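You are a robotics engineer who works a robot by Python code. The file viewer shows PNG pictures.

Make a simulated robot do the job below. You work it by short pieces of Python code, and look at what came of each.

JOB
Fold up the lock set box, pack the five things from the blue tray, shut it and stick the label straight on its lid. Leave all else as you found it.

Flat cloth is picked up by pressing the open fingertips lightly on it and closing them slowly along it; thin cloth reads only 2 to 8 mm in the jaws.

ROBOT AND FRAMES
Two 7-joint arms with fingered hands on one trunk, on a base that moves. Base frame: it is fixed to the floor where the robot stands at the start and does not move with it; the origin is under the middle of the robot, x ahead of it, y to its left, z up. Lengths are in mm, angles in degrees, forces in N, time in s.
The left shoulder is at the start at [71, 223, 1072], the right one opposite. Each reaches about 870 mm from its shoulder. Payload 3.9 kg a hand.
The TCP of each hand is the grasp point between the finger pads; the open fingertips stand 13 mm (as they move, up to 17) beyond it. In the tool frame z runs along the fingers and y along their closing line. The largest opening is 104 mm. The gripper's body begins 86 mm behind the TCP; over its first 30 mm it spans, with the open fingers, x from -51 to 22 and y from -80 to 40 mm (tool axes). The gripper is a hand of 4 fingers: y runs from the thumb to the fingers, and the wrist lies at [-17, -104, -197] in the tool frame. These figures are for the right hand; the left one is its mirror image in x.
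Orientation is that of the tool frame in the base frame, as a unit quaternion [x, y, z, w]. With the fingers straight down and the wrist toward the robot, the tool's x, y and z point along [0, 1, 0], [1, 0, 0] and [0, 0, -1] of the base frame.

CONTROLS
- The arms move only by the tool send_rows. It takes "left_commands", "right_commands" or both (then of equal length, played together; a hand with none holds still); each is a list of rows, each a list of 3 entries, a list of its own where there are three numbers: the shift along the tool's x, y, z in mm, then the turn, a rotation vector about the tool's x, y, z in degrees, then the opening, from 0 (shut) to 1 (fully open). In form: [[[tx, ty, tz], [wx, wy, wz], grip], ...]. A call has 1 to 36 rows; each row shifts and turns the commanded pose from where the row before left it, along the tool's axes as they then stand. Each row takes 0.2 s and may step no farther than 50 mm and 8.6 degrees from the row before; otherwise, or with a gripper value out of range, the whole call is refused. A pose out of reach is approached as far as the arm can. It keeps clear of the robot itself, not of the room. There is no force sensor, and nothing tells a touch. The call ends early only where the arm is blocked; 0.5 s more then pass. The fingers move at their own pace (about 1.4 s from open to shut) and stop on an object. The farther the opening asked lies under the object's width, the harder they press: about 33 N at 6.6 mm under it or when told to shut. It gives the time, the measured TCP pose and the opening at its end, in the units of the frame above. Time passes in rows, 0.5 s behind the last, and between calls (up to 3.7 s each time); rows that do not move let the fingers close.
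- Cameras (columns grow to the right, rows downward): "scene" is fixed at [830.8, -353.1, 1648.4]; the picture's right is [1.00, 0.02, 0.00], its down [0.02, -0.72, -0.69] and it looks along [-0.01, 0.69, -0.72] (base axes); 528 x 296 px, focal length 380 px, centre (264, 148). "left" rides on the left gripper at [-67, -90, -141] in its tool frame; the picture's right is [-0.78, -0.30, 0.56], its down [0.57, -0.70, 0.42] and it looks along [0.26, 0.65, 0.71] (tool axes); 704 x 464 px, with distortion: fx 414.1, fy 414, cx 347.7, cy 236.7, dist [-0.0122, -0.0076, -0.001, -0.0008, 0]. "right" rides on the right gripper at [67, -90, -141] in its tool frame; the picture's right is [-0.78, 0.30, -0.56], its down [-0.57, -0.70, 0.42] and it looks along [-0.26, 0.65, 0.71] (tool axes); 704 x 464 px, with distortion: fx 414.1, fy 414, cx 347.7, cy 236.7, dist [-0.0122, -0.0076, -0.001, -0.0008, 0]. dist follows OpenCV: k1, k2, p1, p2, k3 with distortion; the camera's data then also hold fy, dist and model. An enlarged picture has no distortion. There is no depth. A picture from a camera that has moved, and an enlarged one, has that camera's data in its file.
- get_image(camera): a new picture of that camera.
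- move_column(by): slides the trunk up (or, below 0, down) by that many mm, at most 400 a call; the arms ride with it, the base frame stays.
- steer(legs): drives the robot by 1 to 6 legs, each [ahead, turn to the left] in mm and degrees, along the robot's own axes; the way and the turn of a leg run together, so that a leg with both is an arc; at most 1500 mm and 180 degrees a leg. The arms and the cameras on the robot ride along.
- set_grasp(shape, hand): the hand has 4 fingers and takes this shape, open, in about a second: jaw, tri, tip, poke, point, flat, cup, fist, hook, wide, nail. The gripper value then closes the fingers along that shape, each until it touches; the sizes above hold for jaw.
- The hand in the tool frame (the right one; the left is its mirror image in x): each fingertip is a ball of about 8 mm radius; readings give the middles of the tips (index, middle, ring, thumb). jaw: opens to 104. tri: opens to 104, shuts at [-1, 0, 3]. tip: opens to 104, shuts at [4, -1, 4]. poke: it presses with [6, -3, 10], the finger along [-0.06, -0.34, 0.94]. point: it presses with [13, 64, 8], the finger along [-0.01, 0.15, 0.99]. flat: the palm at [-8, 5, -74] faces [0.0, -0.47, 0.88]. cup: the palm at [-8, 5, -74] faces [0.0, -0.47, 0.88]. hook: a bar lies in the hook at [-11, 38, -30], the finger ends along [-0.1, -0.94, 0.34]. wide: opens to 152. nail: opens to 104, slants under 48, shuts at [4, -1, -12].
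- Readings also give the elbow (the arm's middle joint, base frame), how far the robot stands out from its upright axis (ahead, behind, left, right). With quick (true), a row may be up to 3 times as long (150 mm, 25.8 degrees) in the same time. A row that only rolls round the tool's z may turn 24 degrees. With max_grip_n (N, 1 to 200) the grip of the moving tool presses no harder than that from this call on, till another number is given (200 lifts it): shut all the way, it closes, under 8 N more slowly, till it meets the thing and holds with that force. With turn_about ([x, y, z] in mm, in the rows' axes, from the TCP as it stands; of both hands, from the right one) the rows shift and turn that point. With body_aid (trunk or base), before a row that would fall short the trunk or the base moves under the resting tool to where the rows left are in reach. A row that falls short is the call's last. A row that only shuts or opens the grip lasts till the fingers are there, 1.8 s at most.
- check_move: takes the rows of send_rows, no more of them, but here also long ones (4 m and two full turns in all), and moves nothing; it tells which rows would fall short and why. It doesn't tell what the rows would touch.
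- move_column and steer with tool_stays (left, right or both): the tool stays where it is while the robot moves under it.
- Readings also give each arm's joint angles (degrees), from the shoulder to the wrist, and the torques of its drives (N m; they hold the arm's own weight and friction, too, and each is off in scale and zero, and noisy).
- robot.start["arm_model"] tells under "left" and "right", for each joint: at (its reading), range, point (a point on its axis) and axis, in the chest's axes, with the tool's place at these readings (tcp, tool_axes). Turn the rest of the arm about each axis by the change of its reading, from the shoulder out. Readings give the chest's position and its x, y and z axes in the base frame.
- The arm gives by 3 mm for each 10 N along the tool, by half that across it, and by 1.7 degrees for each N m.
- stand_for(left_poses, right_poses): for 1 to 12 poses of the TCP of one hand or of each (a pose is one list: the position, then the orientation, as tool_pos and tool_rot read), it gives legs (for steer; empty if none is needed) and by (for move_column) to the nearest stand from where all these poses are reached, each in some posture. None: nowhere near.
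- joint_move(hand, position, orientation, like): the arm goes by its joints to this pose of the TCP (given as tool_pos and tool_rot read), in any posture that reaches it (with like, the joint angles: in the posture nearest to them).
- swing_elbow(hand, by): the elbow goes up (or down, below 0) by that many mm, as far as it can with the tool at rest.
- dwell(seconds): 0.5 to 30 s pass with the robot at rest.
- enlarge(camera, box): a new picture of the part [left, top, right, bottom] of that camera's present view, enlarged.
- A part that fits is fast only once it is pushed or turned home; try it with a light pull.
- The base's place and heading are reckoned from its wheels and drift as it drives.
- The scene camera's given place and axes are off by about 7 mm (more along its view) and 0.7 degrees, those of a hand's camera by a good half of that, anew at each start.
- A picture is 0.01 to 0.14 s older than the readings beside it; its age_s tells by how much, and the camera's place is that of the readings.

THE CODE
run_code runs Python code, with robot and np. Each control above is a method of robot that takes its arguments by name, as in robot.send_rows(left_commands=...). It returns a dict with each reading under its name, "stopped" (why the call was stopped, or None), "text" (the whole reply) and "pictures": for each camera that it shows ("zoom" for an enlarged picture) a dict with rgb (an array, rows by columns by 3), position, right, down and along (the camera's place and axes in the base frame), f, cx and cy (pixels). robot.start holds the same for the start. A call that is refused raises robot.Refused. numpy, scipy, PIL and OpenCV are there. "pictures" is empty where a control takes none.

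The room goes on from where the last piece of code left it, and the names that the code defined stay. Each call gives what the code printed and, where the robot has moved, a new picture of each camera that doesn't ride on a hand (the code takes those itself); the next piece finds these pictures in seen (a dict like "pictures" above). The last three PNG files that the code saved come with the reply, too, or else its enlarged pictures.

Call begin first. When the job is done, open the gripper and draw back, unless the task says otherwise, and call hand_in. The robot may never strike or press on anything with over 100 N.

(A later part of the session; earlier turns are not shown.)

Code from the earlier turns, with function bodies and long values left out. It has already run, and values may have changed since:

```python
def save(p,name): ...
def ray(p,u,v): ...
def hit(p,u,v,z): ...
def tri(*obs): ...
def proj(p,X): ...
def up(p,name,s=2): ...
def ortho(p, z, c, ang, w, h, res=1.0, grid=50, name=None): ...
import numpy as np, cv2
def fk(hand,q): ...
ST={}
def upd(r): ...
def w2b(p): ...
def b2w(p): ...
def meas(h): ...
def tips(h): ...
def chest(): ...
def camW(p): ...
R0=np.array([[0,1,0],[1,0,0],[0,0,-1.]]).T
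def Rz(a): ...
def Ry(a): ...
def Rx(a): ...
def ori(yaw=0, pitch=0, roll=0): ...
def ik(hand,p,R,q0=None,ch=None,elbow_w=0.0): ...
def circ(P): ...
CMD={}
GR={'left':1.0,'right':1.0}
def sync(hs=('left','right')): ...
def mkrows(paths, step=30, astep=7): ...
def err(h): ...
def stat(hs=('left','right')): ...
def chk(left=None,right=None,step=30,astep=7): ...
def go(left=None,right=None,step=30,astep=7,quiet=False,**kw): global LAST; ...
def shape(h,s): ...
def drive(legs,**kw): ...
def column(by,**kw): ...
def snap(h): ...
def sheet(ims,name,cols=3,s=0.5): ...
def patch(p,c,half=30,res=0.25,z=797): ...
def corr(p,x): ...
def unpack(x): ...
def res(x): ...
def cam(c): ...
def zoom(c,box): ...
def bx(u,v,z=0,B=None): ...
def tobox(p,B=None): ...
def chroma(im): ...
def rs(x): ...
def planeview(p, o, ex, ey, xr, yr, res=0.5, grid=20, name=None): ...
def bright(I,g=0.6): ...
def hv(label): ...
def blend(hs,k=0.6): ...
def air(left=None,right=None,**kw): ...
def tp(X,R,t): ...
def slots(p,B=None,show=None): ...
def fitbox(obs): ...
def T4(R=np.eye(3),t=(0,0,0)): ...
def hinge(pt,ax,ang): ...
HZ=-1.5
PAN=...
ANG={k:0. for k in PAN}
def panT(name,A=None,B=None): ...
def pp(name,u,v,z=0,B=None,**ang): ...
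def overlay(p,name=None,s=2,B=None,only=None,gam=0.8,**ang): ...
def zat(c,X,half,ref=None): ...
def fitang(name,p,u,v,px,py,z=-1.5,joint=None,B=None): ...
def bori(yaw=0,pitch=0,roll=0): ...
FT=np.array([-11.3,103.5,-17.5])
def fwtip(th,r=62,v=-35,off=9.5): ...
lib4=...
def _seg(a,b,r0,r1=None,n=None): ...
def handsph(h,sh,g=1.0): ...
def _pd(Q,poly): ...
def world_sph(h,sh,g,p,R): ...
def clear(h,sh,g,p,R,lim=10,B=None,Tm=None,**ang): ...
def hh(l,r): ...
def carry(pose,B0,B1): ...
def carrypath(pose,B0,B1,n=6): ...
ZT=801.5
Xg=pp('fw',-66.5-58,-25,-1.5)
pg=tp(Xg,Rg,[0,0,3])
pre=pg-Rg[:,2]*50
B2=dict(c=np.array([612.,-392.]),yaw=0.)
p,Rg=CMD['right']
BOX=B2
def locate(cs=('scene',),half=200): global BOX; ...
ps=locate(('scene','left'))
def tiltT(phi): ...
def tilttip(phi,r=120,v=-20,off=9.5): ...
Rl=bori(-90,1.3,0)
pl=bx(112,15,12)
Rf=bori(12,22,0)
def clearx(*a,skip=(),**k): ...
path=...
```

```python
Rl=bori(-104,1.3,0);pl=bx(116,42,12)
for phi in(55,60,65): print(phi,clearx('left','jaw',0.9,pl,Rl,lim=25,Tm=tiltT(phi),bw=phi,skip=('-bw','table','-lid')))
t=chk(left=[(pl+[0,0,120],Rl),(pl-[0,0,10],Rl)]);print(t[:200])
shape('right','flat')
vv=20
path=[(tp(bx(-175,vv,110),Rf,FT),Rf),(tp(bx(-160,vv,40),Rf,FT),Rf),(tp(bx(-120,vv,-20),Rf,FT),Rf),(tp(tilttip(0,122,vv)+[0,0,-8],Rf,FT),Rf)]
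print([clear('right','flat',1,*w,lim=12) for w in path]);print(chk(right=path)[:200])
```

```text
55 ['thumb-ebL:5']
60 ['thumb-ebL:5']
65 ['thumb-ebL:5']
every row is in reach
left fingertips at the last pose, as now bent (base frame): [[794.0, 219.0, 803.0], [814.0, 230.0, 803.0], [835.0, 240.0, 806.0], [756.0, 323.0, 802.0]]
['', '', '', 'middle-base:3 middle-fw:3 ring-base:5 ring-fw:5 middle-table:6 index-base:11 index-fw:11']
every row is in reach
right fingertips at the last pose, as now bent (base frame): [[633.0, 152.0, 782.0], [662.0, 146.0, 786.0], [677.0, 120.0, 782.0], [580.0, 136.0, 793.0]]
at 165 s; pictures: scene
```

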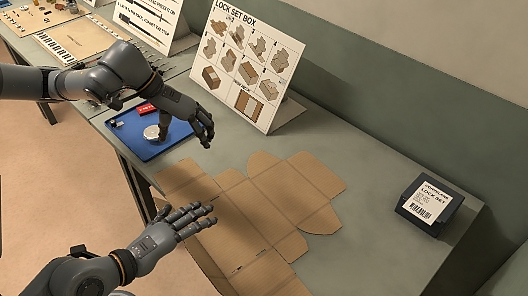

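```python
air(left=[(pl+[0,0,130],Rl,0.9),(pl+[0,0,15],Rl)],right=path[:2])
air(right=path[2:3])
go(left=[(pl-[0,0,9],Rl)],right=path[3:],step=8)
print(tobox(tips('left')),ST['left_fingertips'],tobox(tips('right')))
go(right=[(tp(tilttip(t,120,vv),Rf,FT),Rf) for t in range(0,36,5)],step=12)
stat(['left']);print(tobox(tips('right')))
Z=zat('scene',bx(40,0,40),230)
def overlayT(p,Tm,name,s=2,**ang):
    q=dict(p);Ti=np.linalg.inv(Tm);q['position']=Ti[:3,:3]@p['position']+Ti[:3,3]
    for k in('right','down','along'):q[k]=Ti[:3,:3]@p[k]
    return overlay(q,name,s,**ang)
overlayT(Z,tiltT(35),'a.png',bw=35)
```

```text
L [ 737.  -373.5  828.4] err [ 0.5  0.6 -3.5] [ 0.3  0.  -0.1] gap 94.8 q [ 54  17 -43  60  79 -70 -59] elb [ 544  -36 1068]
R [ 370.4 -366.7  792.2] err [ 0.7 -2.4  2.3] [-0.1 -0.3 -0. ] gap 96.1 q [-56  33 -31 128 -54  -7  54] elb [-113 -428 1067]
R [ 406.2 -369.   730. ] err [-3.3 -0.4  0.1] [-0.1 -0.1 -0. ] gap 96.1 q [-46  26 -32 114 -53  -4  53] elb [ -74 -419 1016]
L [ 737.4 -374.3  814. ] err [ 0.9 -0.2  6.1] [-0.1 -0.4 -0. ] gap 92.3 q [ 54  15 -43  56  79 -68 -62] elb [ 537  -36 1061]
R [ 472.2 -375.4  732.1] err [-0.9  0.1  1.2] [0.2 0.1 0.1] gap 96.1 q [-29  33 -39 111 -45 -16  59] elb [ -12 -487  984]
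[[ 91.8  -8.7   6.1]
 [113.9 -13.7   6. ]
 [136.6 -18.9   9.4]
 [130.4  96.8   6. ]] [[-12.1, 55.1, 4.1], [10.6, 54.6, 4.4], [33.9, 54.2, 1.1], [-0.2, -56.6, 1.8]] [[ -72.7   45.4  -16. ]
 [ -55.4   20.3  -15.7]
 [ -60.6   -7.7  -19.1]
 [-122.    60.7   -8.9]]
R [ 493.1 -376.1  807.6] err [ 1.9  1.3 -1.8] [ 0.3  0.3 -0.1] gap 96.1 q [-21  44 -44 126 -31 -31  55] elb [  11 -542 1001]
L [ 737.5 -374.6  815.2] err [ 1.  -0.5  7.3] [-0.7 -0.2 -0.1] gap 93.9 q [ 54  15 -43  56  80 -68 -62] elb [ 536  -39 1066]
[[ -51.5   46.6   59.3]
 [ -34.1   20.6   58.1]
 [ -39.6   -6.6   56.1]
 [-100.7   62.    66.6]]
at 174 s; pictures: scene, a.png
```

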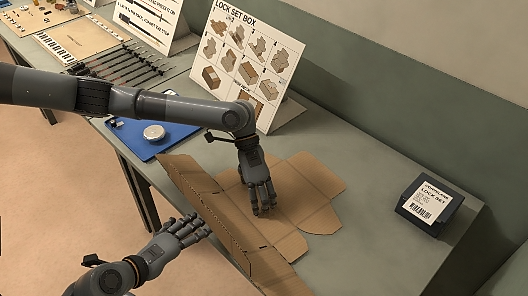

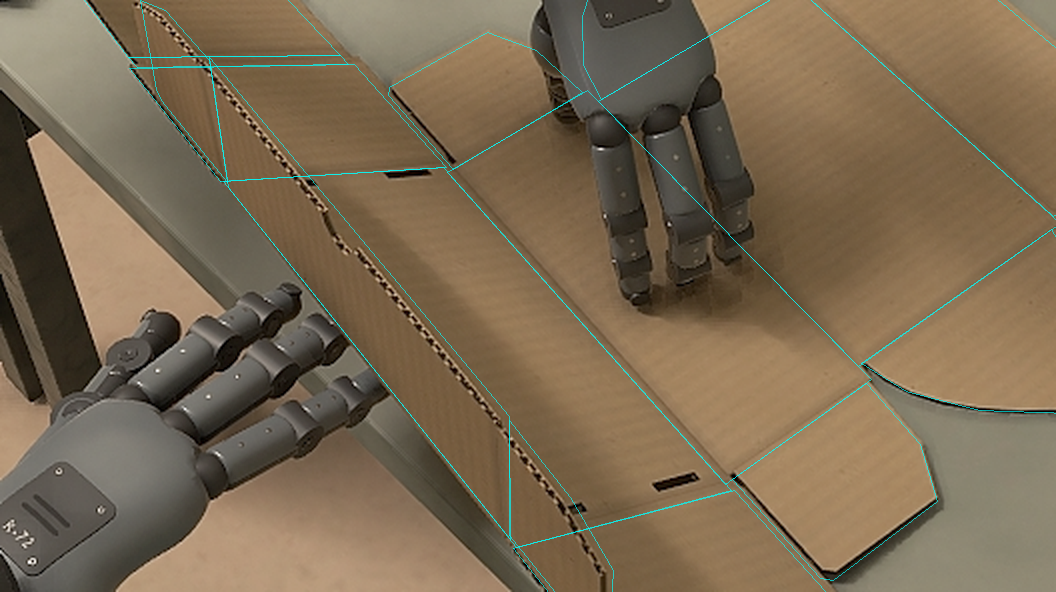

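```python
for phi in(66,70,74): print(phi,clearx('left','jaw',0.9,pl,Rl,lim=25,Tm=tiltT(phi),bw=phi,skip=('-bw','table','-lid')))
go(right=[(tp(tilttip(t,118,vv),Rf,FT),Rf) for t in range(40,71,5)],step=12)
stat(['left']);print(tobox(tips('right')))
Z=zat('scene',bx(40,0,60),230);overlayT(Z,tiltT(70),'a.png',bw=70)
go(right=[(tp(tilttip(t,118,vv),Rf,FT),Rf) for t in range(65,14,-5)],step=12)
Z=zat('scene',bx(40,0,40),230);overlayT(Z,tiltT(35),'b.png',bw=35)
```

```text
66 ['cam-efL:5']
70 ['cam-efL:-5']
74 ['cam-efL:-14']
R [ 544.1 -382.3  853.2] err [-1.2  1.  -2.8] [ 0.1  0.3 -0. ] gap 96.1 q [ -8  46 -45 129 -18 -41  51] elb [  70 -573  996]
L [ 739.2 -374.3  814.7] err [ 2.6 -0.2  6.8] [-0.6 -0.2 -0.1] gap 91.8 q [ 54  15 -43  56  80 -68 -62] elb [ 537  -39 1063]
[[ -0.2  46.2 104.9]
 [ 17.7  21.1 105.7]
 [ 11.8  -7.  101.8]
 [-49.5  61.6 112.1]]
R [ 480.1 -376.2  767.6] err [ 1.5 -0.2 -2.2] [0.2 0.  0.1] gap 96.1 q [-26  39 -42 118 -38 -23  57] elb [  -5 -515  993]
at 179 s; pictures: scene, a.png, b.png
```

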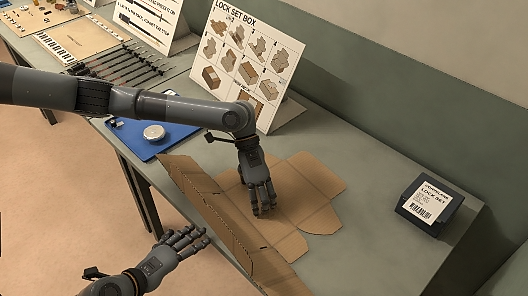

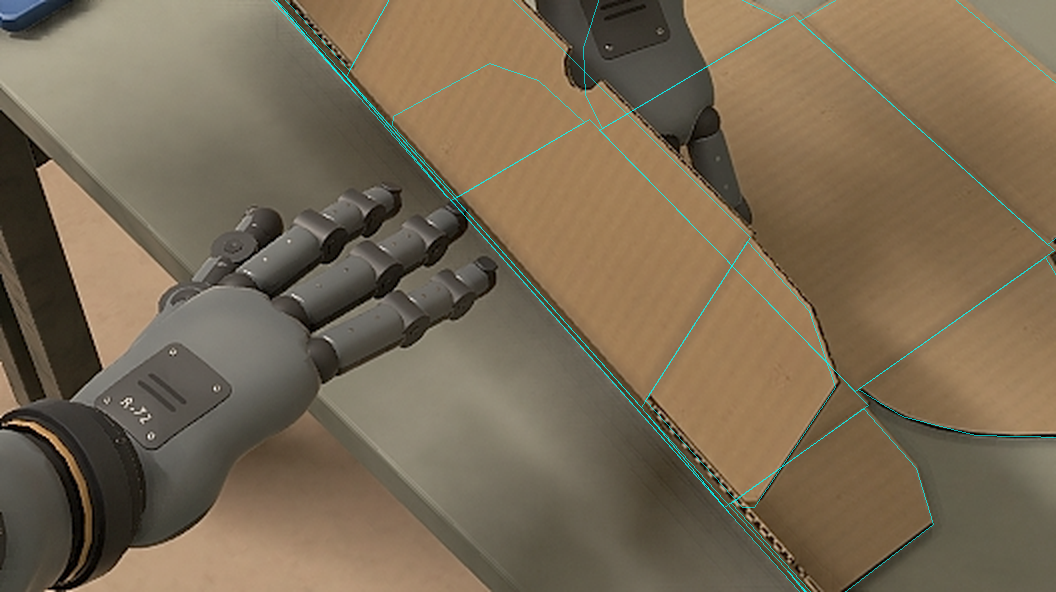

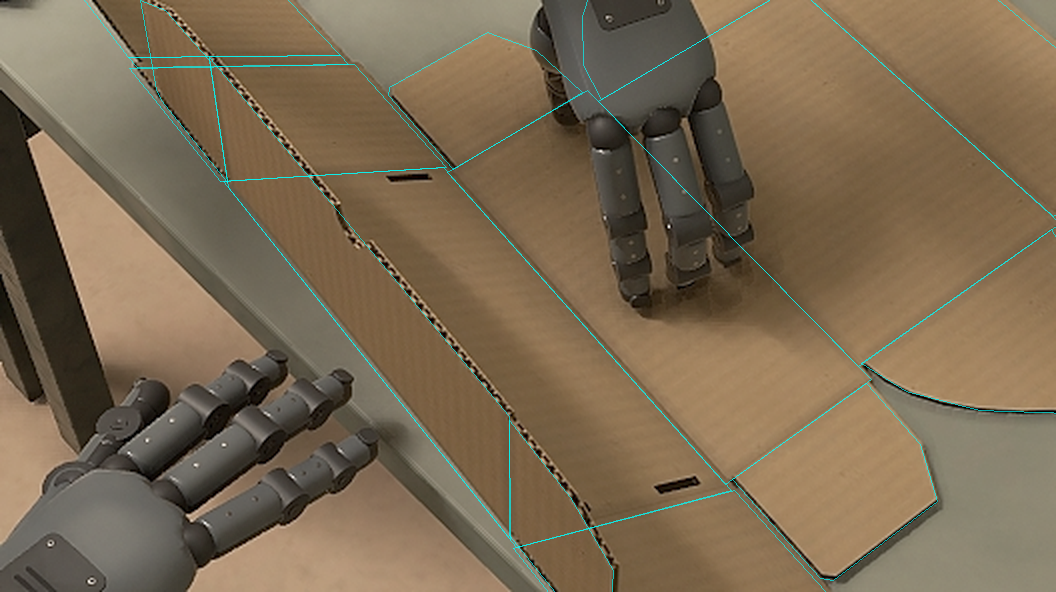

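```python
Rl=bori(-98,1.3,0)
pl2=bx(38,25,12)
print([clearx('left','jaw',0.9,pl2+[0,0,dz],Rl,lim=15,Tm=tiltT(ph),bw=36) for dz,ph in((55,37),(30,30),(15,15),(0,0))])
air(right=[(CMD['right'][0]+[-70,0,20],None),(CMD['right'][0]+[-80,-20,70],None)],left=[(pl+[0,0,30],None),(pl+[0,0,58],None)],quiet=True)
air(left=[(pl2+[0,0,58],Rl)],quiet=True)
go(left=[(pl2+[0,0,0],Rl)],step=6)
ANG['bw']=33
ps=locate(('scene',));overlay(ps['scene'],'a.png',2)
```

```text
[['index-base:15'], ['index-base:2', 'middle-base:13'], ['index-base:3', 'middle-base:9', 'thumb-base:10'], ['index-base:1', 'middle-base:1', 'thumb-base:1', 'ring-bw:3', 'thumb-table:4', 'index-table:5', 'middle-table:5', 'ring-base:5']]
L [ 657.8 -383.6  817.8] err [ 0.6 -1.   0.9] [-0.2  0.1  0.1] gap 93.0 q [ 42  22 -48  85  68 -64 -37] elb [ 514   20 1024]
n 2 [ 616.8 -403.1] -6.3 res [0.0, 0.0]
at 185 s; pictures: scene, a.png
```

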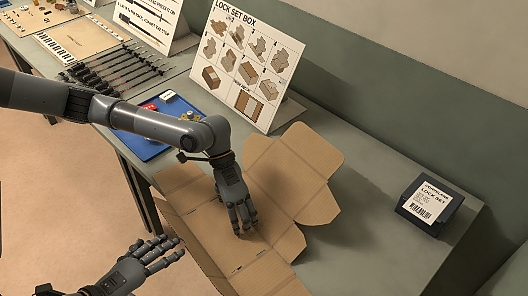

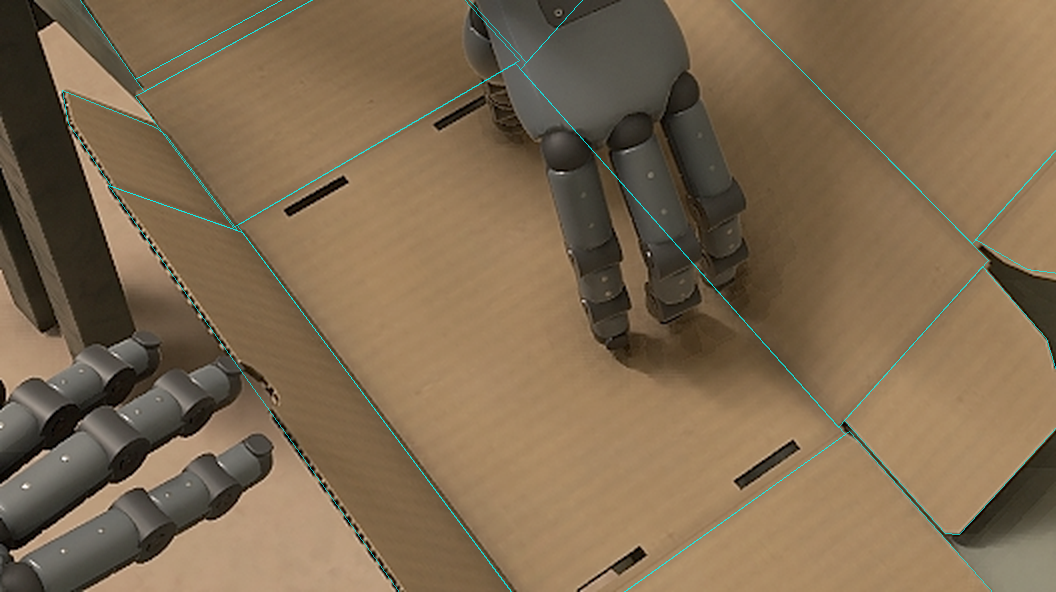

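```python
go(left=[(pl2-[0,0,11],Rl)],step=5)
Rf=bori(8,15,0);vv=30
print(clearx('left','jaw',0.9,pl2,Rl,lim=20,fw=135,skip=('base','table','bw')),clear('right','flat',1,tp(fwtip(135,66,vv),Rf,FT),Rf,fw=135),hh(('jaw',.9,pl2,Rl),('flat',1,tp(fwtip(135,66,vv),Rf,FT),Rf)))
air(right=[(tp(fwtip(40,70,vv),Rf,FT),Rf)])
go(right=[(tp(fwtip(t,np.interp(t,[50,130],[70,64]),vv),Rf,FT),Rf) for t in range(50,131,10)],step=12)
stat(['left']);print(tobox(tips('right')))
Z=zat('scene',bx(0,0,30),200);overlay(Z,'a.png',2,fw=130)
go(right=[(tp(fwtip(t,66,vv),Rf,FT),Rf) for t in range(120,59,-10)],step=12)
Z=zat('scene',bx(0,0,30),200);overlay(Z,'b.png',2,fw=87)
```

```text
L [ 656.2 -382.9  814.2] err [-0.9 -0.2  8.3] [-0.3 -0.3  0.3] gap 92.7 q [ 41  22 -49  84  68 -63 -38] elb [ 512   19 1024]
[] middle-fw:0 ring-fw:5 39
R [ 398.9 -349.1  797.1] err [-0.   1.9 -0.3] [-0.3 -0.1  0.2] gap 96.1 q [-39  42 -46 132 -44 -35  55] elb [ -61 -503 1035]
R [ 489.7 -363.2  816.4] err [-2.2 -2.   1.6] [0.1 0.1 0.4] gap 96.1 q [-18  40 -47 130 -24 -46  47] elb [  29 -533  987]
L [ 656.4 -382.6  814.5] err [-0.8  0.1  8.6] [-0.5 -0.4  0.3] gap 94.7 q [ 41  22 -49  84  68 -63 -38] elb [ 514   17 1024]
[[-48.6  54.8  58.3]
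 [-32.8  29.4  57.2]
 [-40.2   1.   55.1]
 [-95.6  73.4  70.8]]
R [ 416.5 -353.3  811.3] err [-0.8 -0.3 -0.8] [0.2 0.2 0.3] gap 96.1 q [-34  43 -47 135 -37 -39  52] elb [ -46 -516 1023]
at 193 s; pictures: scene, a.png, b.png
```

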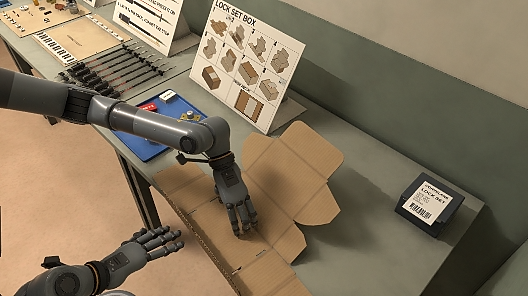

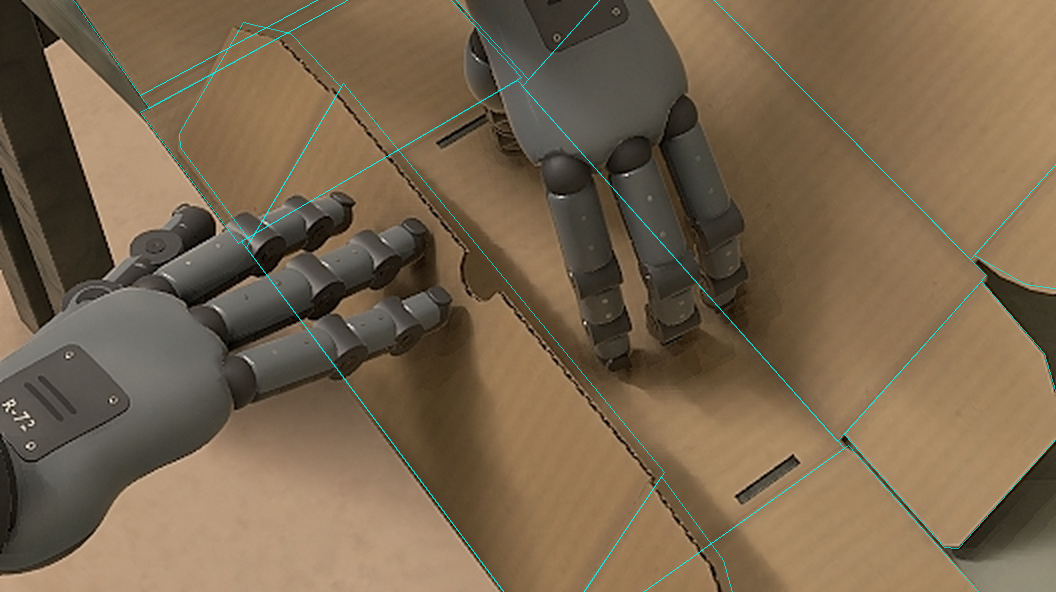

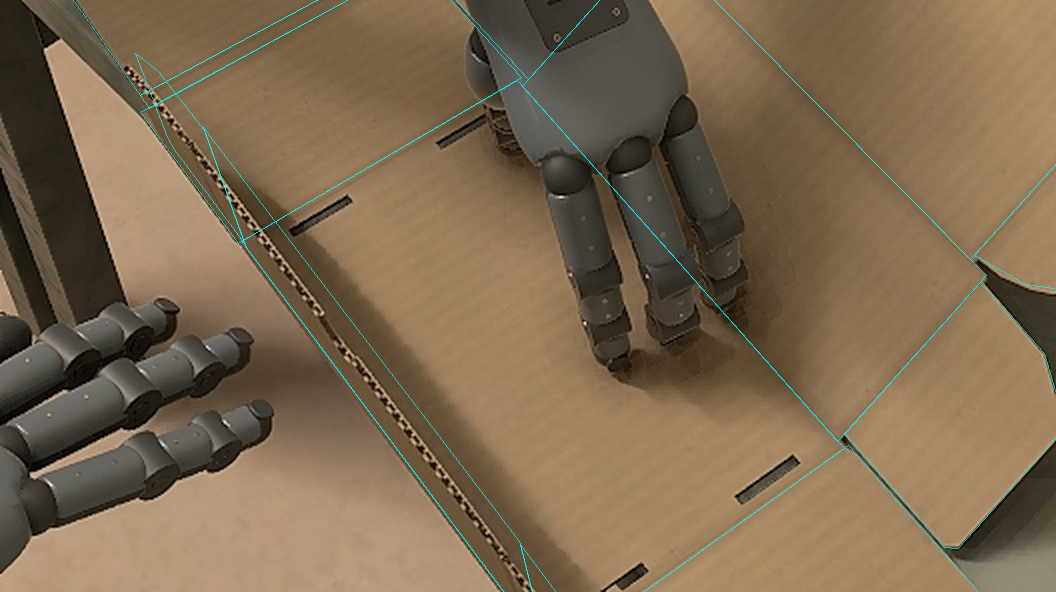

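```python
print(fitang('fw',Z,-132,168,127/2,66/2))
go(right=[(tp(fwtip(t,66,vv),Rf,FT),Rf) for t in list(range(70,141,10))],step=12)
print(tobox(tips('right')))
Z1=zat('scene',bx(0,0,30),200);overlay(Z1,'a.png',2,fw=136)
go(right=[(tp(fwtip(t,66,vv),Rf,FT),Rf) for t in range(130,59,-10)],step=12)
Z=zat('scene',bx(0,0,30),200);overlay(Z,'b.png',2,fw=90)
```

```text
(np.float64(82.25), np.float64(3.5))
R [ 501.4 -363.5  811.4] err [-1.  -1.1  2. ] [ 0.1 -0.5  0.3] gap 96.1 q [-17  38 -47 128 -23 -46  47] elb [  35 -529  975]
[[-37.2  55.6  54. ]
 [-20.9  29.6  55.7]
 [-29.4   1.6  49.1]
 [-84.3  74.3  66.1]]
R [ 416.8 -352.4  811.8] err [-0.5  0.7 -0.3] [0.2 0.1 0.3] gap 96.1 q [-34  44 -47 135 -37 -39  52] elb [ -41 -518 1024]
at 197 s; pictures: scene, a.png, b.png
```

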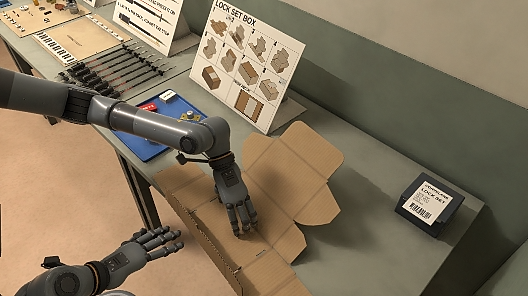

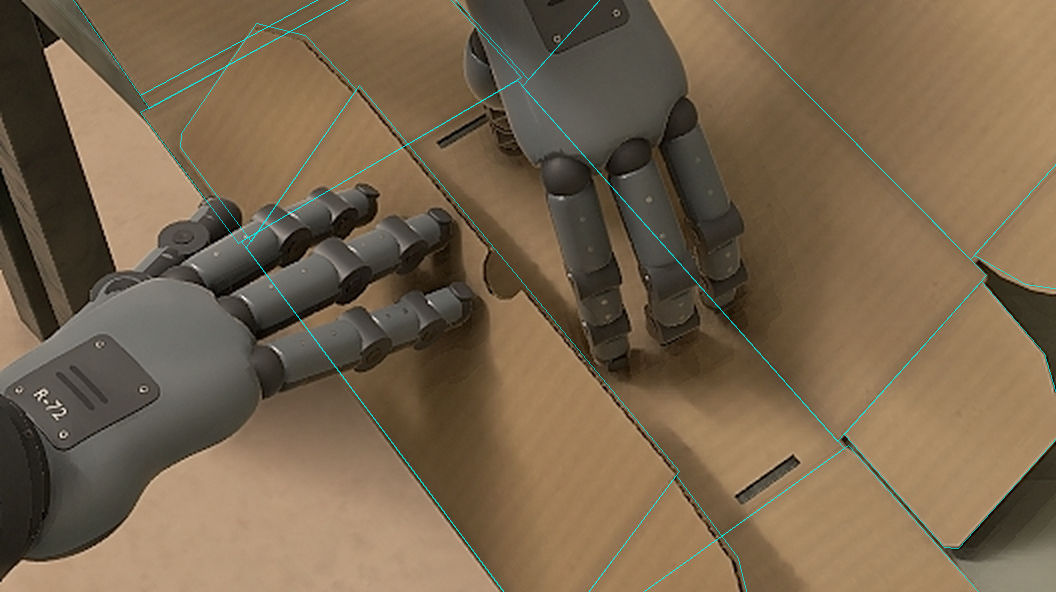

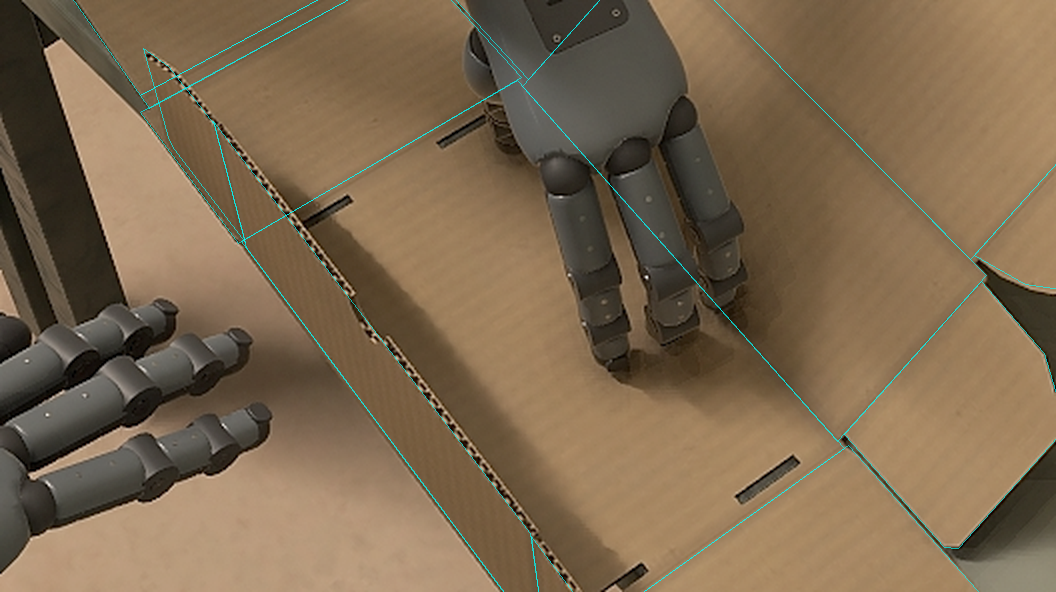

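```python
ANG['fw']=91
air(right=[(CMD['right'][0]+[-10,-60,110],None)],quiet=True)
shape('right','jaw')
Rg=bori(0,3,0);Xg=pp('fw',-66.5-55,-28,-1.5);pg=tp(Xg,Rg,[0,0,3]);pre=pg+[0,0,55]
print(hh(('jaw',.9,*CMD['left']),('jaw',.35,pg,Rg)),clear('right','jaw',0.35,pg,Rg))
air(right=[(pre+[-30,0,10],Rg,0.35),(pre,Rg)]);air(right=[(pg,Rg)])
go(right=[(None,None,0)],max_grip_n=30)
air(left=[(pl2+[0,0,130],None),([700,-150,1010],ori(-65,0,0))],quiet=True)
B1=dict(c=np.array([630.,-400.]),yaw=-72.);B2=dict(c=np.array([635.,-368.]),yaw=-72.)
P0=(CMD['right'][0]+[0,0,1],CMD['right'][1])
path=carrypath(P0,BOX,B1,10)+[carry(P0,BOX,B2)]
print(chk(right=path)[:200], hh(('jaw',.9,*CMD['left']),('jaw',0,*path[-1])))
```

```text
31 
R [ 419.3 -377.7  855.3] err [-129.1   46.   -61.1] [ -0.4 -12.    7.9] gap 93.2 q [-26  61 -48 144 -34 -46  65] elb [  -9 -596 1066]
R [ 499.4 -402.2  844. ] err [-49.1  21.5 -17.4] [-0.4 -4.5  3. ] gap 44.4 q [ -4  53 -50 137  -8 -61  58] elb [  82 -605 1023]
R [ 499.3 -402.3  844.2] err [-19.8   8.5  -6.8] [-0.4 -1.8  1.2] gap 0.0 q [ -4  54 -50 137  -8 -61  58] elb [  81 -605 1019]
every row is in reach
right fingertips at the last pose, as now bent (base frame): [[593.0, 224.0, 844.0], [586.0, 208.0, 843.0], [578.0, 191.0, 846.0], [583.0, 219.0, 845.0]] 53
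at 207 s; pictures: scene
```

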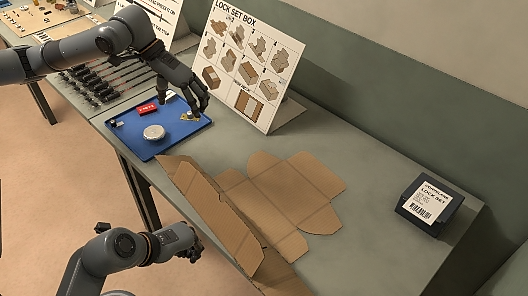

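```python
def extra(r):
    keys=set(r.keys());return [l for l in r['text'].split('\n') if l.split(':')[0] not in keys]
class Short(Exception): pass
def go(left=None,right=None,step=30,astep=7,quiet=False,tol=15,check=True,**kw):
    global LAST
    paths={h:v for h,v in(('left',left),('right',right)) if v}
    rows,poses=mkrows(paths,step,astep)
    n=len(list(rows.values())[0])
    for s in range(0,n,36):
        cmd={h+'_commands':v[s:s+36] for h,v in rows.items()}
        if check:
            t=robot.check_move(**cmd)['text']
            if 'every row is in reach' not in t: raise Short('not sent: '+t[:600])
        r=upd(robot.send_rows(**cmd,**kw));LAST=r
        for h in paths:
            p,R,g=poses[h][min(n,s+36)-1];CMD[h]=(p,R);GR[h]=g
        ex=extra(r)
        if ex: print('NOTE',ex)
        bad=[h for h in paths if np.linalg.norm(err(h)[0])>tol]
        if r['stopped'] or bad:
            stat(list(paths));sync(list(paths) if r['stopped'] else bad);raise Short(str(r['stopped'])+' '+str(bad))
    if not quiet: stat(list(paths))
    return True
sync(['right']);stat()
air(right=[(CMD['right'][0]+[0,-3,3],None,0.35)])
Z=zat('scene',bx(40,0,40),260);overlayT(Z,tiltT(36),'a.png',bw=36)
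```

```text
L [ 699.6 -149.8 1010.5] err [-0.1  0.1  0.2] [-0.   0.1  0. ] gap 92.6 q [ 22  55 -14 127  68 -78   2] elb [ 467  203 1069]
R [ 498.6 -403.2  845.3] err [0. 0. 0.] [0. 0. 0.] gap 0.0 q [ -4  54 -50 137  -8 -61  58] elb [  81 -605 1019]
R [ 498.9 -405.1  848.5] err [0.3 1.1 0.2] [0. 0. 0.] gap 34.2 q [ -4  54 -49 137  -8 -61  58] elb [  81 -610 1025]
at 211 s; pictures: scene, a.png
```

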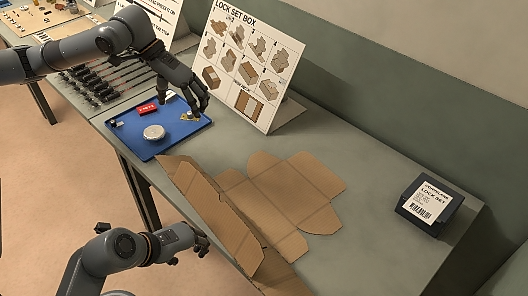

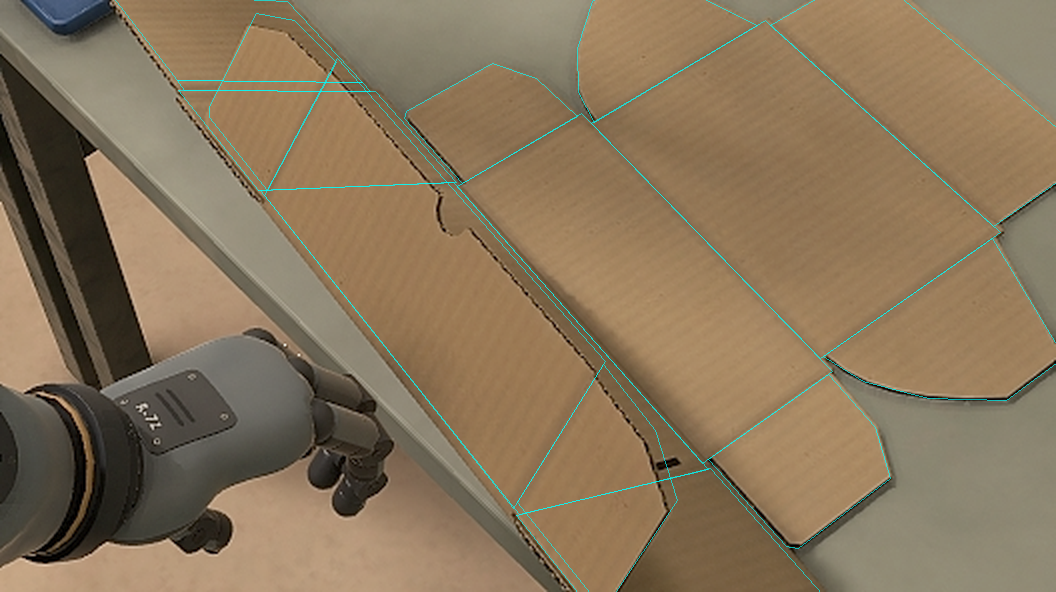

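```python
def tl(X,phi): return (tiltT(phi)@np.r_[X,1])[:3]
Xg=pp('fw',-66.5-55,-28,-1.5);ph0=33.5
Rg=bori(0,-22,0);pg=tp(tl(Xg,ph0),Rg,[0,0,3]);wd=tl(pp('fw',-66.5-105,-28,-1.5),ph0)-tl(Xg,ph0);pre=pg+wd
print(clear('right','jaw',0.4,pg,Rg,Tm=tiltT(ph0),bw=ph0),'|',pg,pre)
path=[(np.array([500,-440,900.]),bori(0,-8,0),0.4),(np.array([550,-450,990.]),bori(0,-15,0)),(pre+[0,0,10],Rg),(pre,Rg)]
print([clear('right','jaw',0.4,w[0],w[1],lim=20,Tm=tiltT(ph0),bw=ph0) for w in path]);print(chk(right=path+[(pg,Rg)])[:400])
```

```text
| [ 601.6 -429.6  924.6] [ 629.8 -432.7  965.8]
['', '', '', '']
every row is in reach
right fingertips at the last pose, as now bent (base frame): [[736.0, 159.0, 910.0], [749.0, 144.0, 909.0], [763.0, 128.0, 912.0], [705.0, 121.0, 930.0]]
at 211 s; pictures: scene
```

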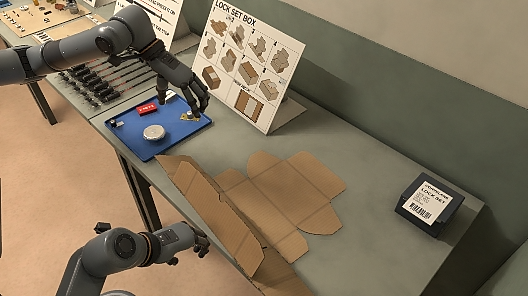

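```python
path[1]=(np.array([560,-450,1010.]),bori(0,-15,0));path[2]=(pre+[5,0,35],Rg)
air(right=path);air(right=[(pg,Rg)])
go(right=[(None,None,0)],max_grip_n=30)
arc=[]
for ph in np.linspace(ph0,0,8)[1:]:
    R_=bori(0,np.interp(ph,[0,ph0],[3,-22]),0);arc.append((tp(tl(Xg,ph),R_,[0,0,3]),R_))
go(right=arc,step=12)
ps=locate(('scene','left'));overlay(ps['scene'],'a.png',2)
```

```text
R [ 629.2 -432.3  963.2] err [-0.6  0.4 -2.6] [ 0.  0. -0.] gap 40.1 q [ 44  42 -40 112  53 -99  47] elb [ 310 -606 1077]
R [ 602.1 -429.3  926.6] err [0.4 0.3 2. ] [ 0.2 -0.  -0.2] gap 40.1 q [ 37  44 -42 116  48 -96  49] elb [ 283 -612 1059]
R [ 602.6 -427.9  926.5] err [0.7 1.5 0.7] [-0.1  0.   0.1] gap 0.2 q [ 38  44 -42 116  49 -96  49] elb [ 279 -610 1060]
R [ 546.6 -422.3  860.3] err [-1.9  1.4 -1.1] [ 0.2 -0.2  0.2] gap 0.2 q [ 10  54 -49 133   8 -68  59] elb [ 146 -626 1031]
n 5 [ 611.2 -408.8] -10.0 res [1.9, 1.7, 3.3, 1.8, 1.3]
at 219 s; pictures: scene, a.png
```

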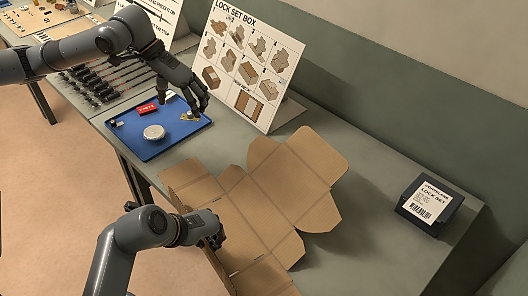

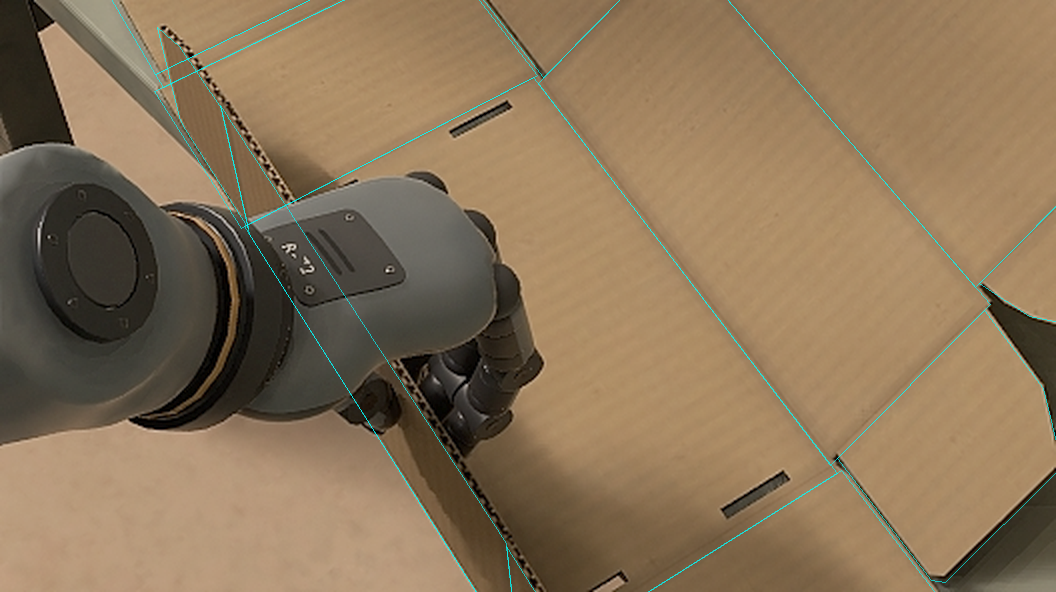

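```python
P0=CMD['right'];B0=dict(BOX)
B1=dict(c=np.array([630.,-400.]),yaw=-50.)
path=carrypath(P0,B0,B1,8)
print(chk(right=path+[carry(P0,B0,dict(c=np.array([635.,-368.]),yaw=-74.))])[:300])
go(right=path,step=12,astep=3)
BOX=dict(B1);ps=locate(('scene','left'));overlay(ps['left'],'a.png',1.5)
```

```text
every row is in reach
right fingertips at the last pose, as now bent (base frame): [[646.0, 214.0, 857.0], [638.0, 198.0, 857.0], [630.0, 180.0, 861.0], [631.0, 213.0, 858.0]]
R [ 570.8 -368.4  861.9] err [-1.6  2.6  0.5] [ 0.2 -0.3  0.3] gap 0.2 q [  18   24  -57  117  -13 -105   87] elb [ 224 -516  960]
n 2 [ 630.4 -399.4] -47.4 res [0.1, 0.1]
at 223 s; pictures: scene, a.png
```

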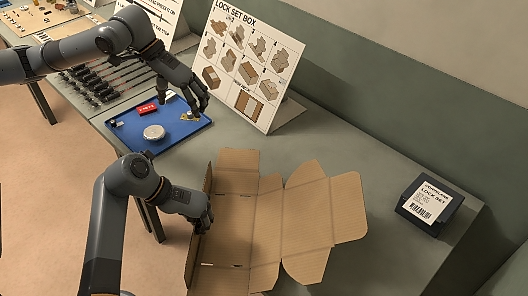

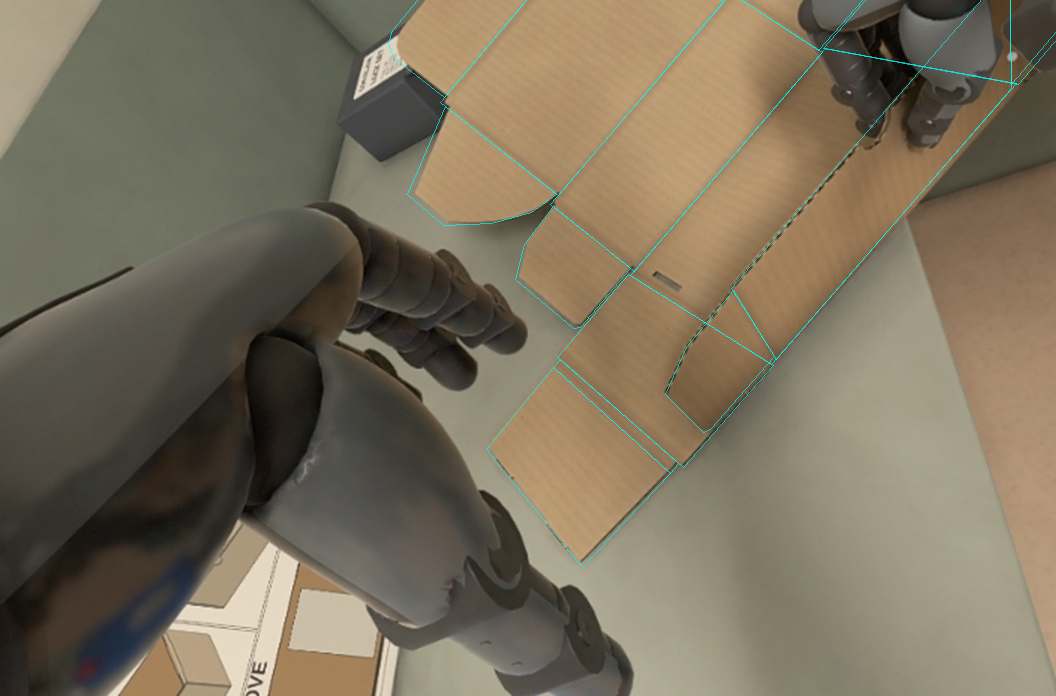

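```python
P0=CMD['right'];B0=dict(BOX);B2=dict(c=np.array([635.,-368.]),yaw=-68.)
path=carrypath(P0,B0,B2,5)
go(right=path,step=12,astep=3)
BOX=dict(B2);ps=locate(('scene','left'));overlay(ps['left'],'a.png',1.5);overlay(zat('scene',bx(100,0,60),300),'b.png',2)
```

```text
R [ 588.8 -319.1  860.6] err [-1.8  2.  -0.8] [-0.1  0.   0.2] gap 0.2 q [  17    0  -52   98  -28 -115   93] elb [ 256 -399  943]
n 3 [ 633.1 -369.2] -69.3 res [1.1, 1.3, 2.2]
at 225 s; pictures: scene, a.png, b.png
```

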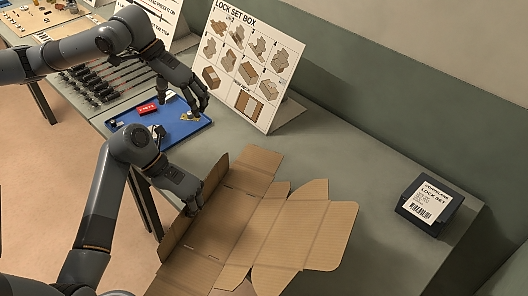

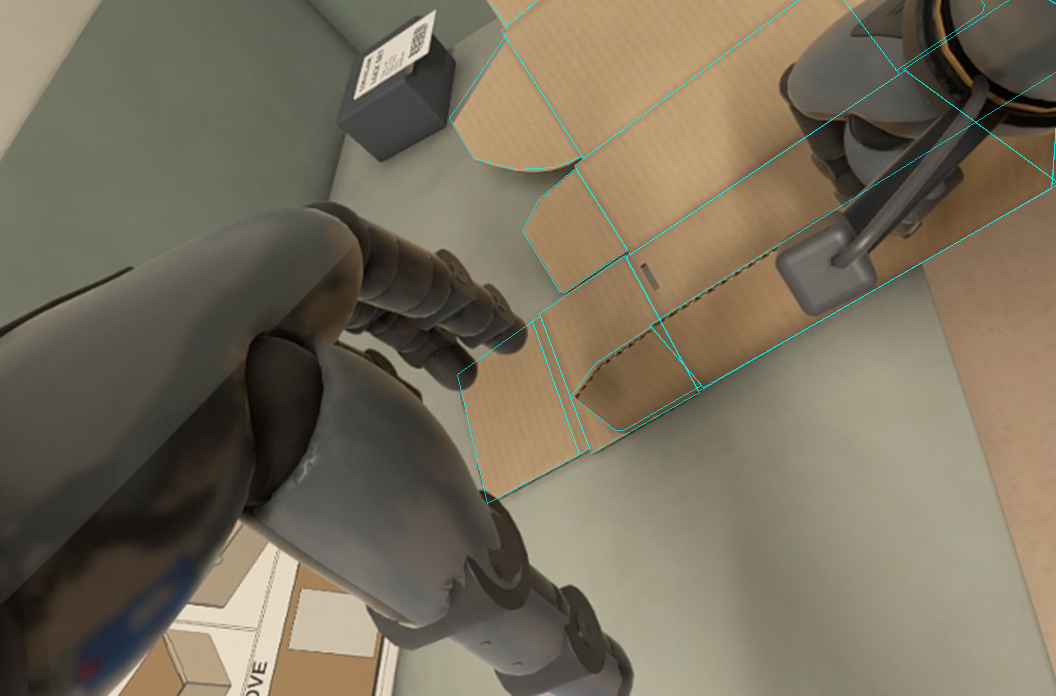

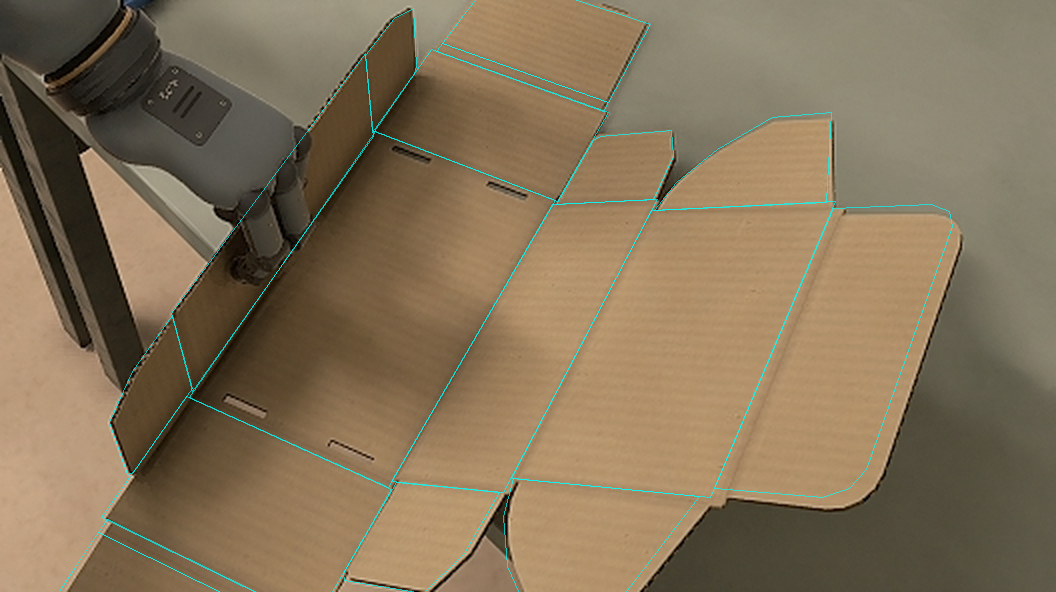

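```python
ANG['bw']=30.5;ANG['lid']=-1
Rl=bori(0,1.3,0);plF=bx(0,235,12)
print(clearx('left','jaw',0.85,plF,Rl,lim=25,skip=('iL','table','tL')),[clearx('left','jaw',0.85,plF,Rl,lim=25,skip=('iL','table','tL'),bw=t) for t in(90,110,125,138)], hh(('jaw',.85,plF,Rl),('jaw',0,*CMD['right'])))
def bwtip(th,r=130,v=-45,off=9.5): return pp('bw',66+r,v,-1.5-off,bw=th)
def mind(h,sh,g,p,R,excl=None,exr=16,B=None,**ang):
    A=dict(ANG);A.update(ang);S=np.vstack(list(world_sph(h,sh,g,np.array(p,float),R).values()))
    tb=(np.hypot(np.maximum(577-S[:,0],0),np.maximum(S[:,2]-ZT,0)+np.maximum(ZT-28-S[:,2],0))-S[:,3]).min()
    if excl is not None: S=S[np.linalg.norm(S[:,:3]-excl,axis=1)>exr]
    m=tb
    for k,(_,_,_,poly) in PAN.items():
        Ti=np.linalg.inv(panT(k,A,B));m=min(m,(_pd(S[:,:3]@Ti[:3,:3].T+Ti[:3,3],poly)-S[:,3]).min())
    return m
ch=(chest()[0]+[0,0,-70],chest()[1])
for yaw in(45,55,65):
  for pit in(20,28):
    for roll in(0,20,35):
        Rf=Rz(yaw)@Ry(-pit+36)@Rx(-roll)@Ry(-36)@R0 if False else Rz(yaw)@Ry(36-pit)@Rx(-roll)@Ry(-36)@R0
        X=bwtip(30.5,135,-55);p=tp(X,Rf,FT);q,e,el=ik('right',p,Rf,[20,30,-20,80,30,-30,0],ch)
        print(yaw,pit,roll,round(mind('right','flat',1,p,Rf,X,40)),np.round(q),round(e,1),np.round(el))
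```

```text
[] [[], [], [], []] 102
45 20 0 -12 [ 10.  63. -13.  96. 113. -57. -64.] 0.0 [ 134. -659. 1015.]
45 20 20 -13 [  7.  61. -10.  98. 107. -52. -80.] 0.0 [ 126. -653. 1004.]
45 20 35 -13 [ 10.  70. -18.  99. 117. -41. -98.] 0.0 [ 124. -670. 1041.]
45 28 0 -13 [  7.  47.  -0.  92. 106. -66. -69.] 0.0 [ 140. -617.  952.]
45 28 20 -7 [  6.  56.  -7.  94. 114. -53. -89.] 0.0 [ 127. -639.  981.]
45 28 35 -8 [ 26.  79. -62.  87.   6.  36.  19.] 0.0 [ 150. -684. 1084.]
55 20 0 -12 [ 19.  57. -13.  84. 112. -72. -73.] 0.0 [ 178. -652. 1001.]
55 20 20 -11 [ 17.  58. -13.  86. 113. -65. -91.] 0.0 [ 169. -654. 1004.]
55 20 35 -11 [ 47.  79. -82.  78.  -1.  46.  25.] 0.0 [ 195. -687. 1118.]
55 28 0 -9 [ 18.  50.  -7.  78. 114. -76. -79.] 0.0 [ 185. -634.  975.]
55 28 20 1 [  18.   57.  -15.   80.  123.  -64. -100.] 0.0 [ 174. -651. 1000.]
55 28 35 -1 [ 37.  74. -72.  73.   1.  51.  22.] 0.0 [ 192. -681. 1079.]
65 20 0 -11 [ 31.  54. -19.  69. 115. -83. -83.] 0.0 [ 230. -649. 1015.]
65 20 20 -4 [  30.   57.  -22.   72.  118.  -75. -102.] 0.0 [ 219. -656. 1021.]
65 20 35 -7 [ 55.  72. -91.  63.  -1.  60.  23.] 0.0 [ 240. -678. 1110.]
65 28 0 -2 [ 30.  46. -10.  61. 112. -89. -87.] 0.0 [ 243. -629.  988.]
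65 28 20 4 [  29.   50.  -14.   64.  118.  -81. -107.] 0.0 [ 230. -638.  996.]
65 28 35 0 [ 44.  64. -74.  54.  -6.  68.  23.] 0.0 [ 238. -666. 1060.]
at 225 s; pictures: none, as the robot has not moved
```

```python
def blade(yaw,slope,roll=0): return Rz(yaw)@Ry(slope)@Rx(-roll)@Ry(-36)@R0   # flat hand heading yaw, sloping down by slope
Rf=blade(55,12,15)
rr=lambda t:np.interp(t,[25,40,75],[195,185,130])
for t in(22,30,40,50,60,75,90,108,135):
    X=bwtip(t,rr(t),-50);p=tp(X,Rf,FT);q,e,el=ik('right',p,Rf,[20,50,-10,80,110,-60,-80],ch)
    print(t,X,round(mind('right','flat',1,p,Rf,X,40,bw=max(t,30.5))),clear('right','flat',1,p,Rf,bw=max(t,30.5)),np.round(q),round(e,1))
air(left=[(plF+[0,0,110],Rl,0.85)]);air(left=[(plF+[0,0,15],Rl)])
go(left=[(plF-[0,0,4],Rl)],step=6)
```

```text
22 [ 674.7 -621.1  867.6] 25  [ 30.  48.  -6.  61. 107. -81. -96.] 0.0
30 [ 669.9 -608.4  891. ] -2 index-dR:-2 index-lid:-1 middle-lid:-1 middle-tuck:-1 thumb-dR:3 ring-tuck:4 index-tuck:8 middle-dR:8 [ 26.  50.  -5.  70. 108. -79. -91.] 0.0
40 [ 661.8 -586.9  915. ] -2 index-lid:-3 index-dR:-2 middle-lid:-2 thumb-dR:-1 middle-tuck:2 middle-dR:6 [ 21.  52.  -3.  80. 108. -77. -85.] 0.0
50 [ 650.6 -557.2  927. ] -3 index-lid:-6 thumb-dR:-3 index-dR:-1 middle-lid:-1 middle-dR:8 [ 16.  53.  -1.  91. 108. -74. -79.] 0.0
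60 [ 639.7 -528.1  931.6] -5 index-lid:-8 thumb-dR:-5 index-dR:-1 middle-lid:-1 [ 12.  59.  -4.  99. 112. -66. -77.] 0.0
75 [ 624.8 -488.7  926.5] -7 index-lid:-9 thumb-dR:-7 index-dR:-1 middle-lid:-1 [  6.  56.  -2. 108. 107. -64. -72.] 0.0
90 [ 613.  -457.5  933.4] -9 index-lid:-9 thumb-dR:-9 index-dR:-1 middle-lid:-1 [  3.  58.  -3. 116. 105. -60. -68.] 0.0
108 [ 598.7 -419.5  930. ] -7 index-lid:-8 thumb-dR:-7 index-dR:-1 middle-lid:-1 [ -1.  57.  -4. 123. 101. -56. -63.] 0.0
135 [ 579.6 -368.9  902. ] -9 thumb-dR:-9 index-lid:-8 index-dR:-1 middle-lid:-1 [ -6.  53.  -9. 130.  90. -51. -59.] 0.0
L [ 855.4 -288.2  930.4] err [ 2.3 -1.9  3.5] [ 0.3  0.1 -0.2] gap 88.0 q [ 52  30 -35  72  64 -66 -19] elb [ 556   34 1084]
L [ 853.  -285.4  830.8] err [-0.1  0.9 -1.1] [-0.1 -0.2 -0.1] gap 88.0 q [ 48  25 -38  63  64 -56 -27] elb [ 541   19 1054]
L [ 853.6 -285.5  814.5] err [0.6 0.8 1.6] [ 0.  -0.2 -0.1] gap 88.0 q [ 48  24 -38  59  64 -54 -29] elb [ 538   14 1055]
at 230 s; pictures: scene
```

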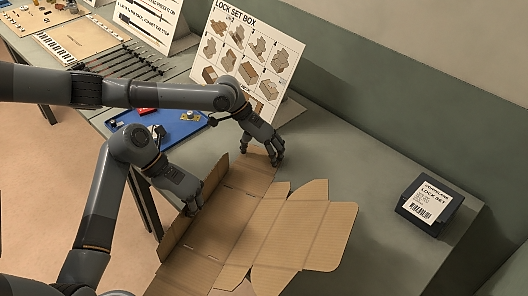

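```python
FI=np.array([16,92.5,-20.])
def bwpose(t,r=None,v=-55):
    R_=blade(np.interp(t,[40,80],[55,68]),12,np.interp(t,[40,80],[15,25]));X=bwtip(t,rr(t) if r is None else r,v);return tp(X,R_,FI),R_
for t in(22,30,40,50,60,75,90,108,135):
    p,R_=bwpose(t);q,e,el=ik('right',p,R_,[20,50,-10,80,110,-60,-80],ch)
    print(t,clear('right','flat',1,p,R_,bw=max(t,30.5)),np.round(q),round(e,1),np.round(el))
go(right=[(None,None,0.35)],quiet=True)
p,Rg=CMD['right']
air(right=[(p+[0,0,70],None)])
air(right=[([520,-470,960],ori(0,10,0)),([450,-600,950],ori(30,15,0))])
column(-70,tool_stays='both')
stat()
```

```text
22  [ 37.  46.  -8.  53. 105. -82. -98.] 0.0 [ 269. -631. 1008.]
30 index-tuck:-3 middle-tuck:-3 index-lid:-2 middle-lid:-1 palm-tuck:2 ring-tuck:2 thumb-dR:2 thumb-lid:7 [ 32.  49.  -7.  63. 107. -80. -92.] 0.0 [ 247. -638. 1004.]
40 index-lid:-2 index-tuck:0 middle-lid:0 middle-tuck:1 thumb-dR:1 index-dR:5 thumb-lid:6 [ 27.  51.  -5.  74. 108. -78. -85.] 0.0 [ 222. -643. 1000.]
50 index-lid:-1 middle-lid:1 thumb-dR:5 index-dR:8 middle-tuck:9 thumb-lid:9 index-tuck:10 [ 25.  52.  -5.  82. 109. -77. -85.] 0.0 [ 211. -644.  997.]
60 index-lid:-1 middle-lid:1 thumb-dR:10 [ 23.  53.  -6.  87. 110. -76. -86.] 0.0 [ 202. -646.  997.]
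75 index-lid:-1 middle-lid:2 [ 21.  51.  -7.  93. 109. -76. -88.] 0.0 [ 198. -640.  986.]
90 index-lid:-1 middle-lid:5 [ 19.  51.  -7. 100. 109. -73. -86.] 0.0 [ 187. -638.  982.]
108 index-lid:-1 middle-lid:8 [ 14.  51.  -7. 108. 106. -69. -82.] 0.0 [ 169. -634.  973.]
135 index-lid:-1 thumb-dR:10 [  9.  50. -12. 117. 100. -63. -79.] 0.0 [ 148. -624.  959.]
Traceback (most recent call last):
  File "code51", line 10, in <module>
    air(right=[(p+[0,0,70],None)])
    ~~~^^^^^^^^^^^^^^^^^^^^^^^^^^^
  File "code22", line 6, in air
    ok=go(left=left,right=right,**kw);blend([h for h,v in(('left',left),('right',right)) if v]);return ok
  File "code44", line 14, in go
    if 'every row is in reach' not in t: raise Short('not sent: '+t[:600])
                                         ^^^^^^^^^^^^^^^^^^^^^^^^^^^^^^^^^
Short: not sent: right hand would fall short: row 2, 3 (row 2: the arm would meet the robot's body; short by 24.0 mm and 0.0 degrees; another posture of the arm reaches the last pose; with body_aid the robot looks for a place from which the rows are in reach)
right fingertips at the last pose, as now bent (base frame): [[667.0, 204.0, 928.0], [660.0, 185.0, 928.0], [652.0, 165.0, 932.0], [614.0, 214.0, 926.0]]
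at 231 s; pictures: scene
```

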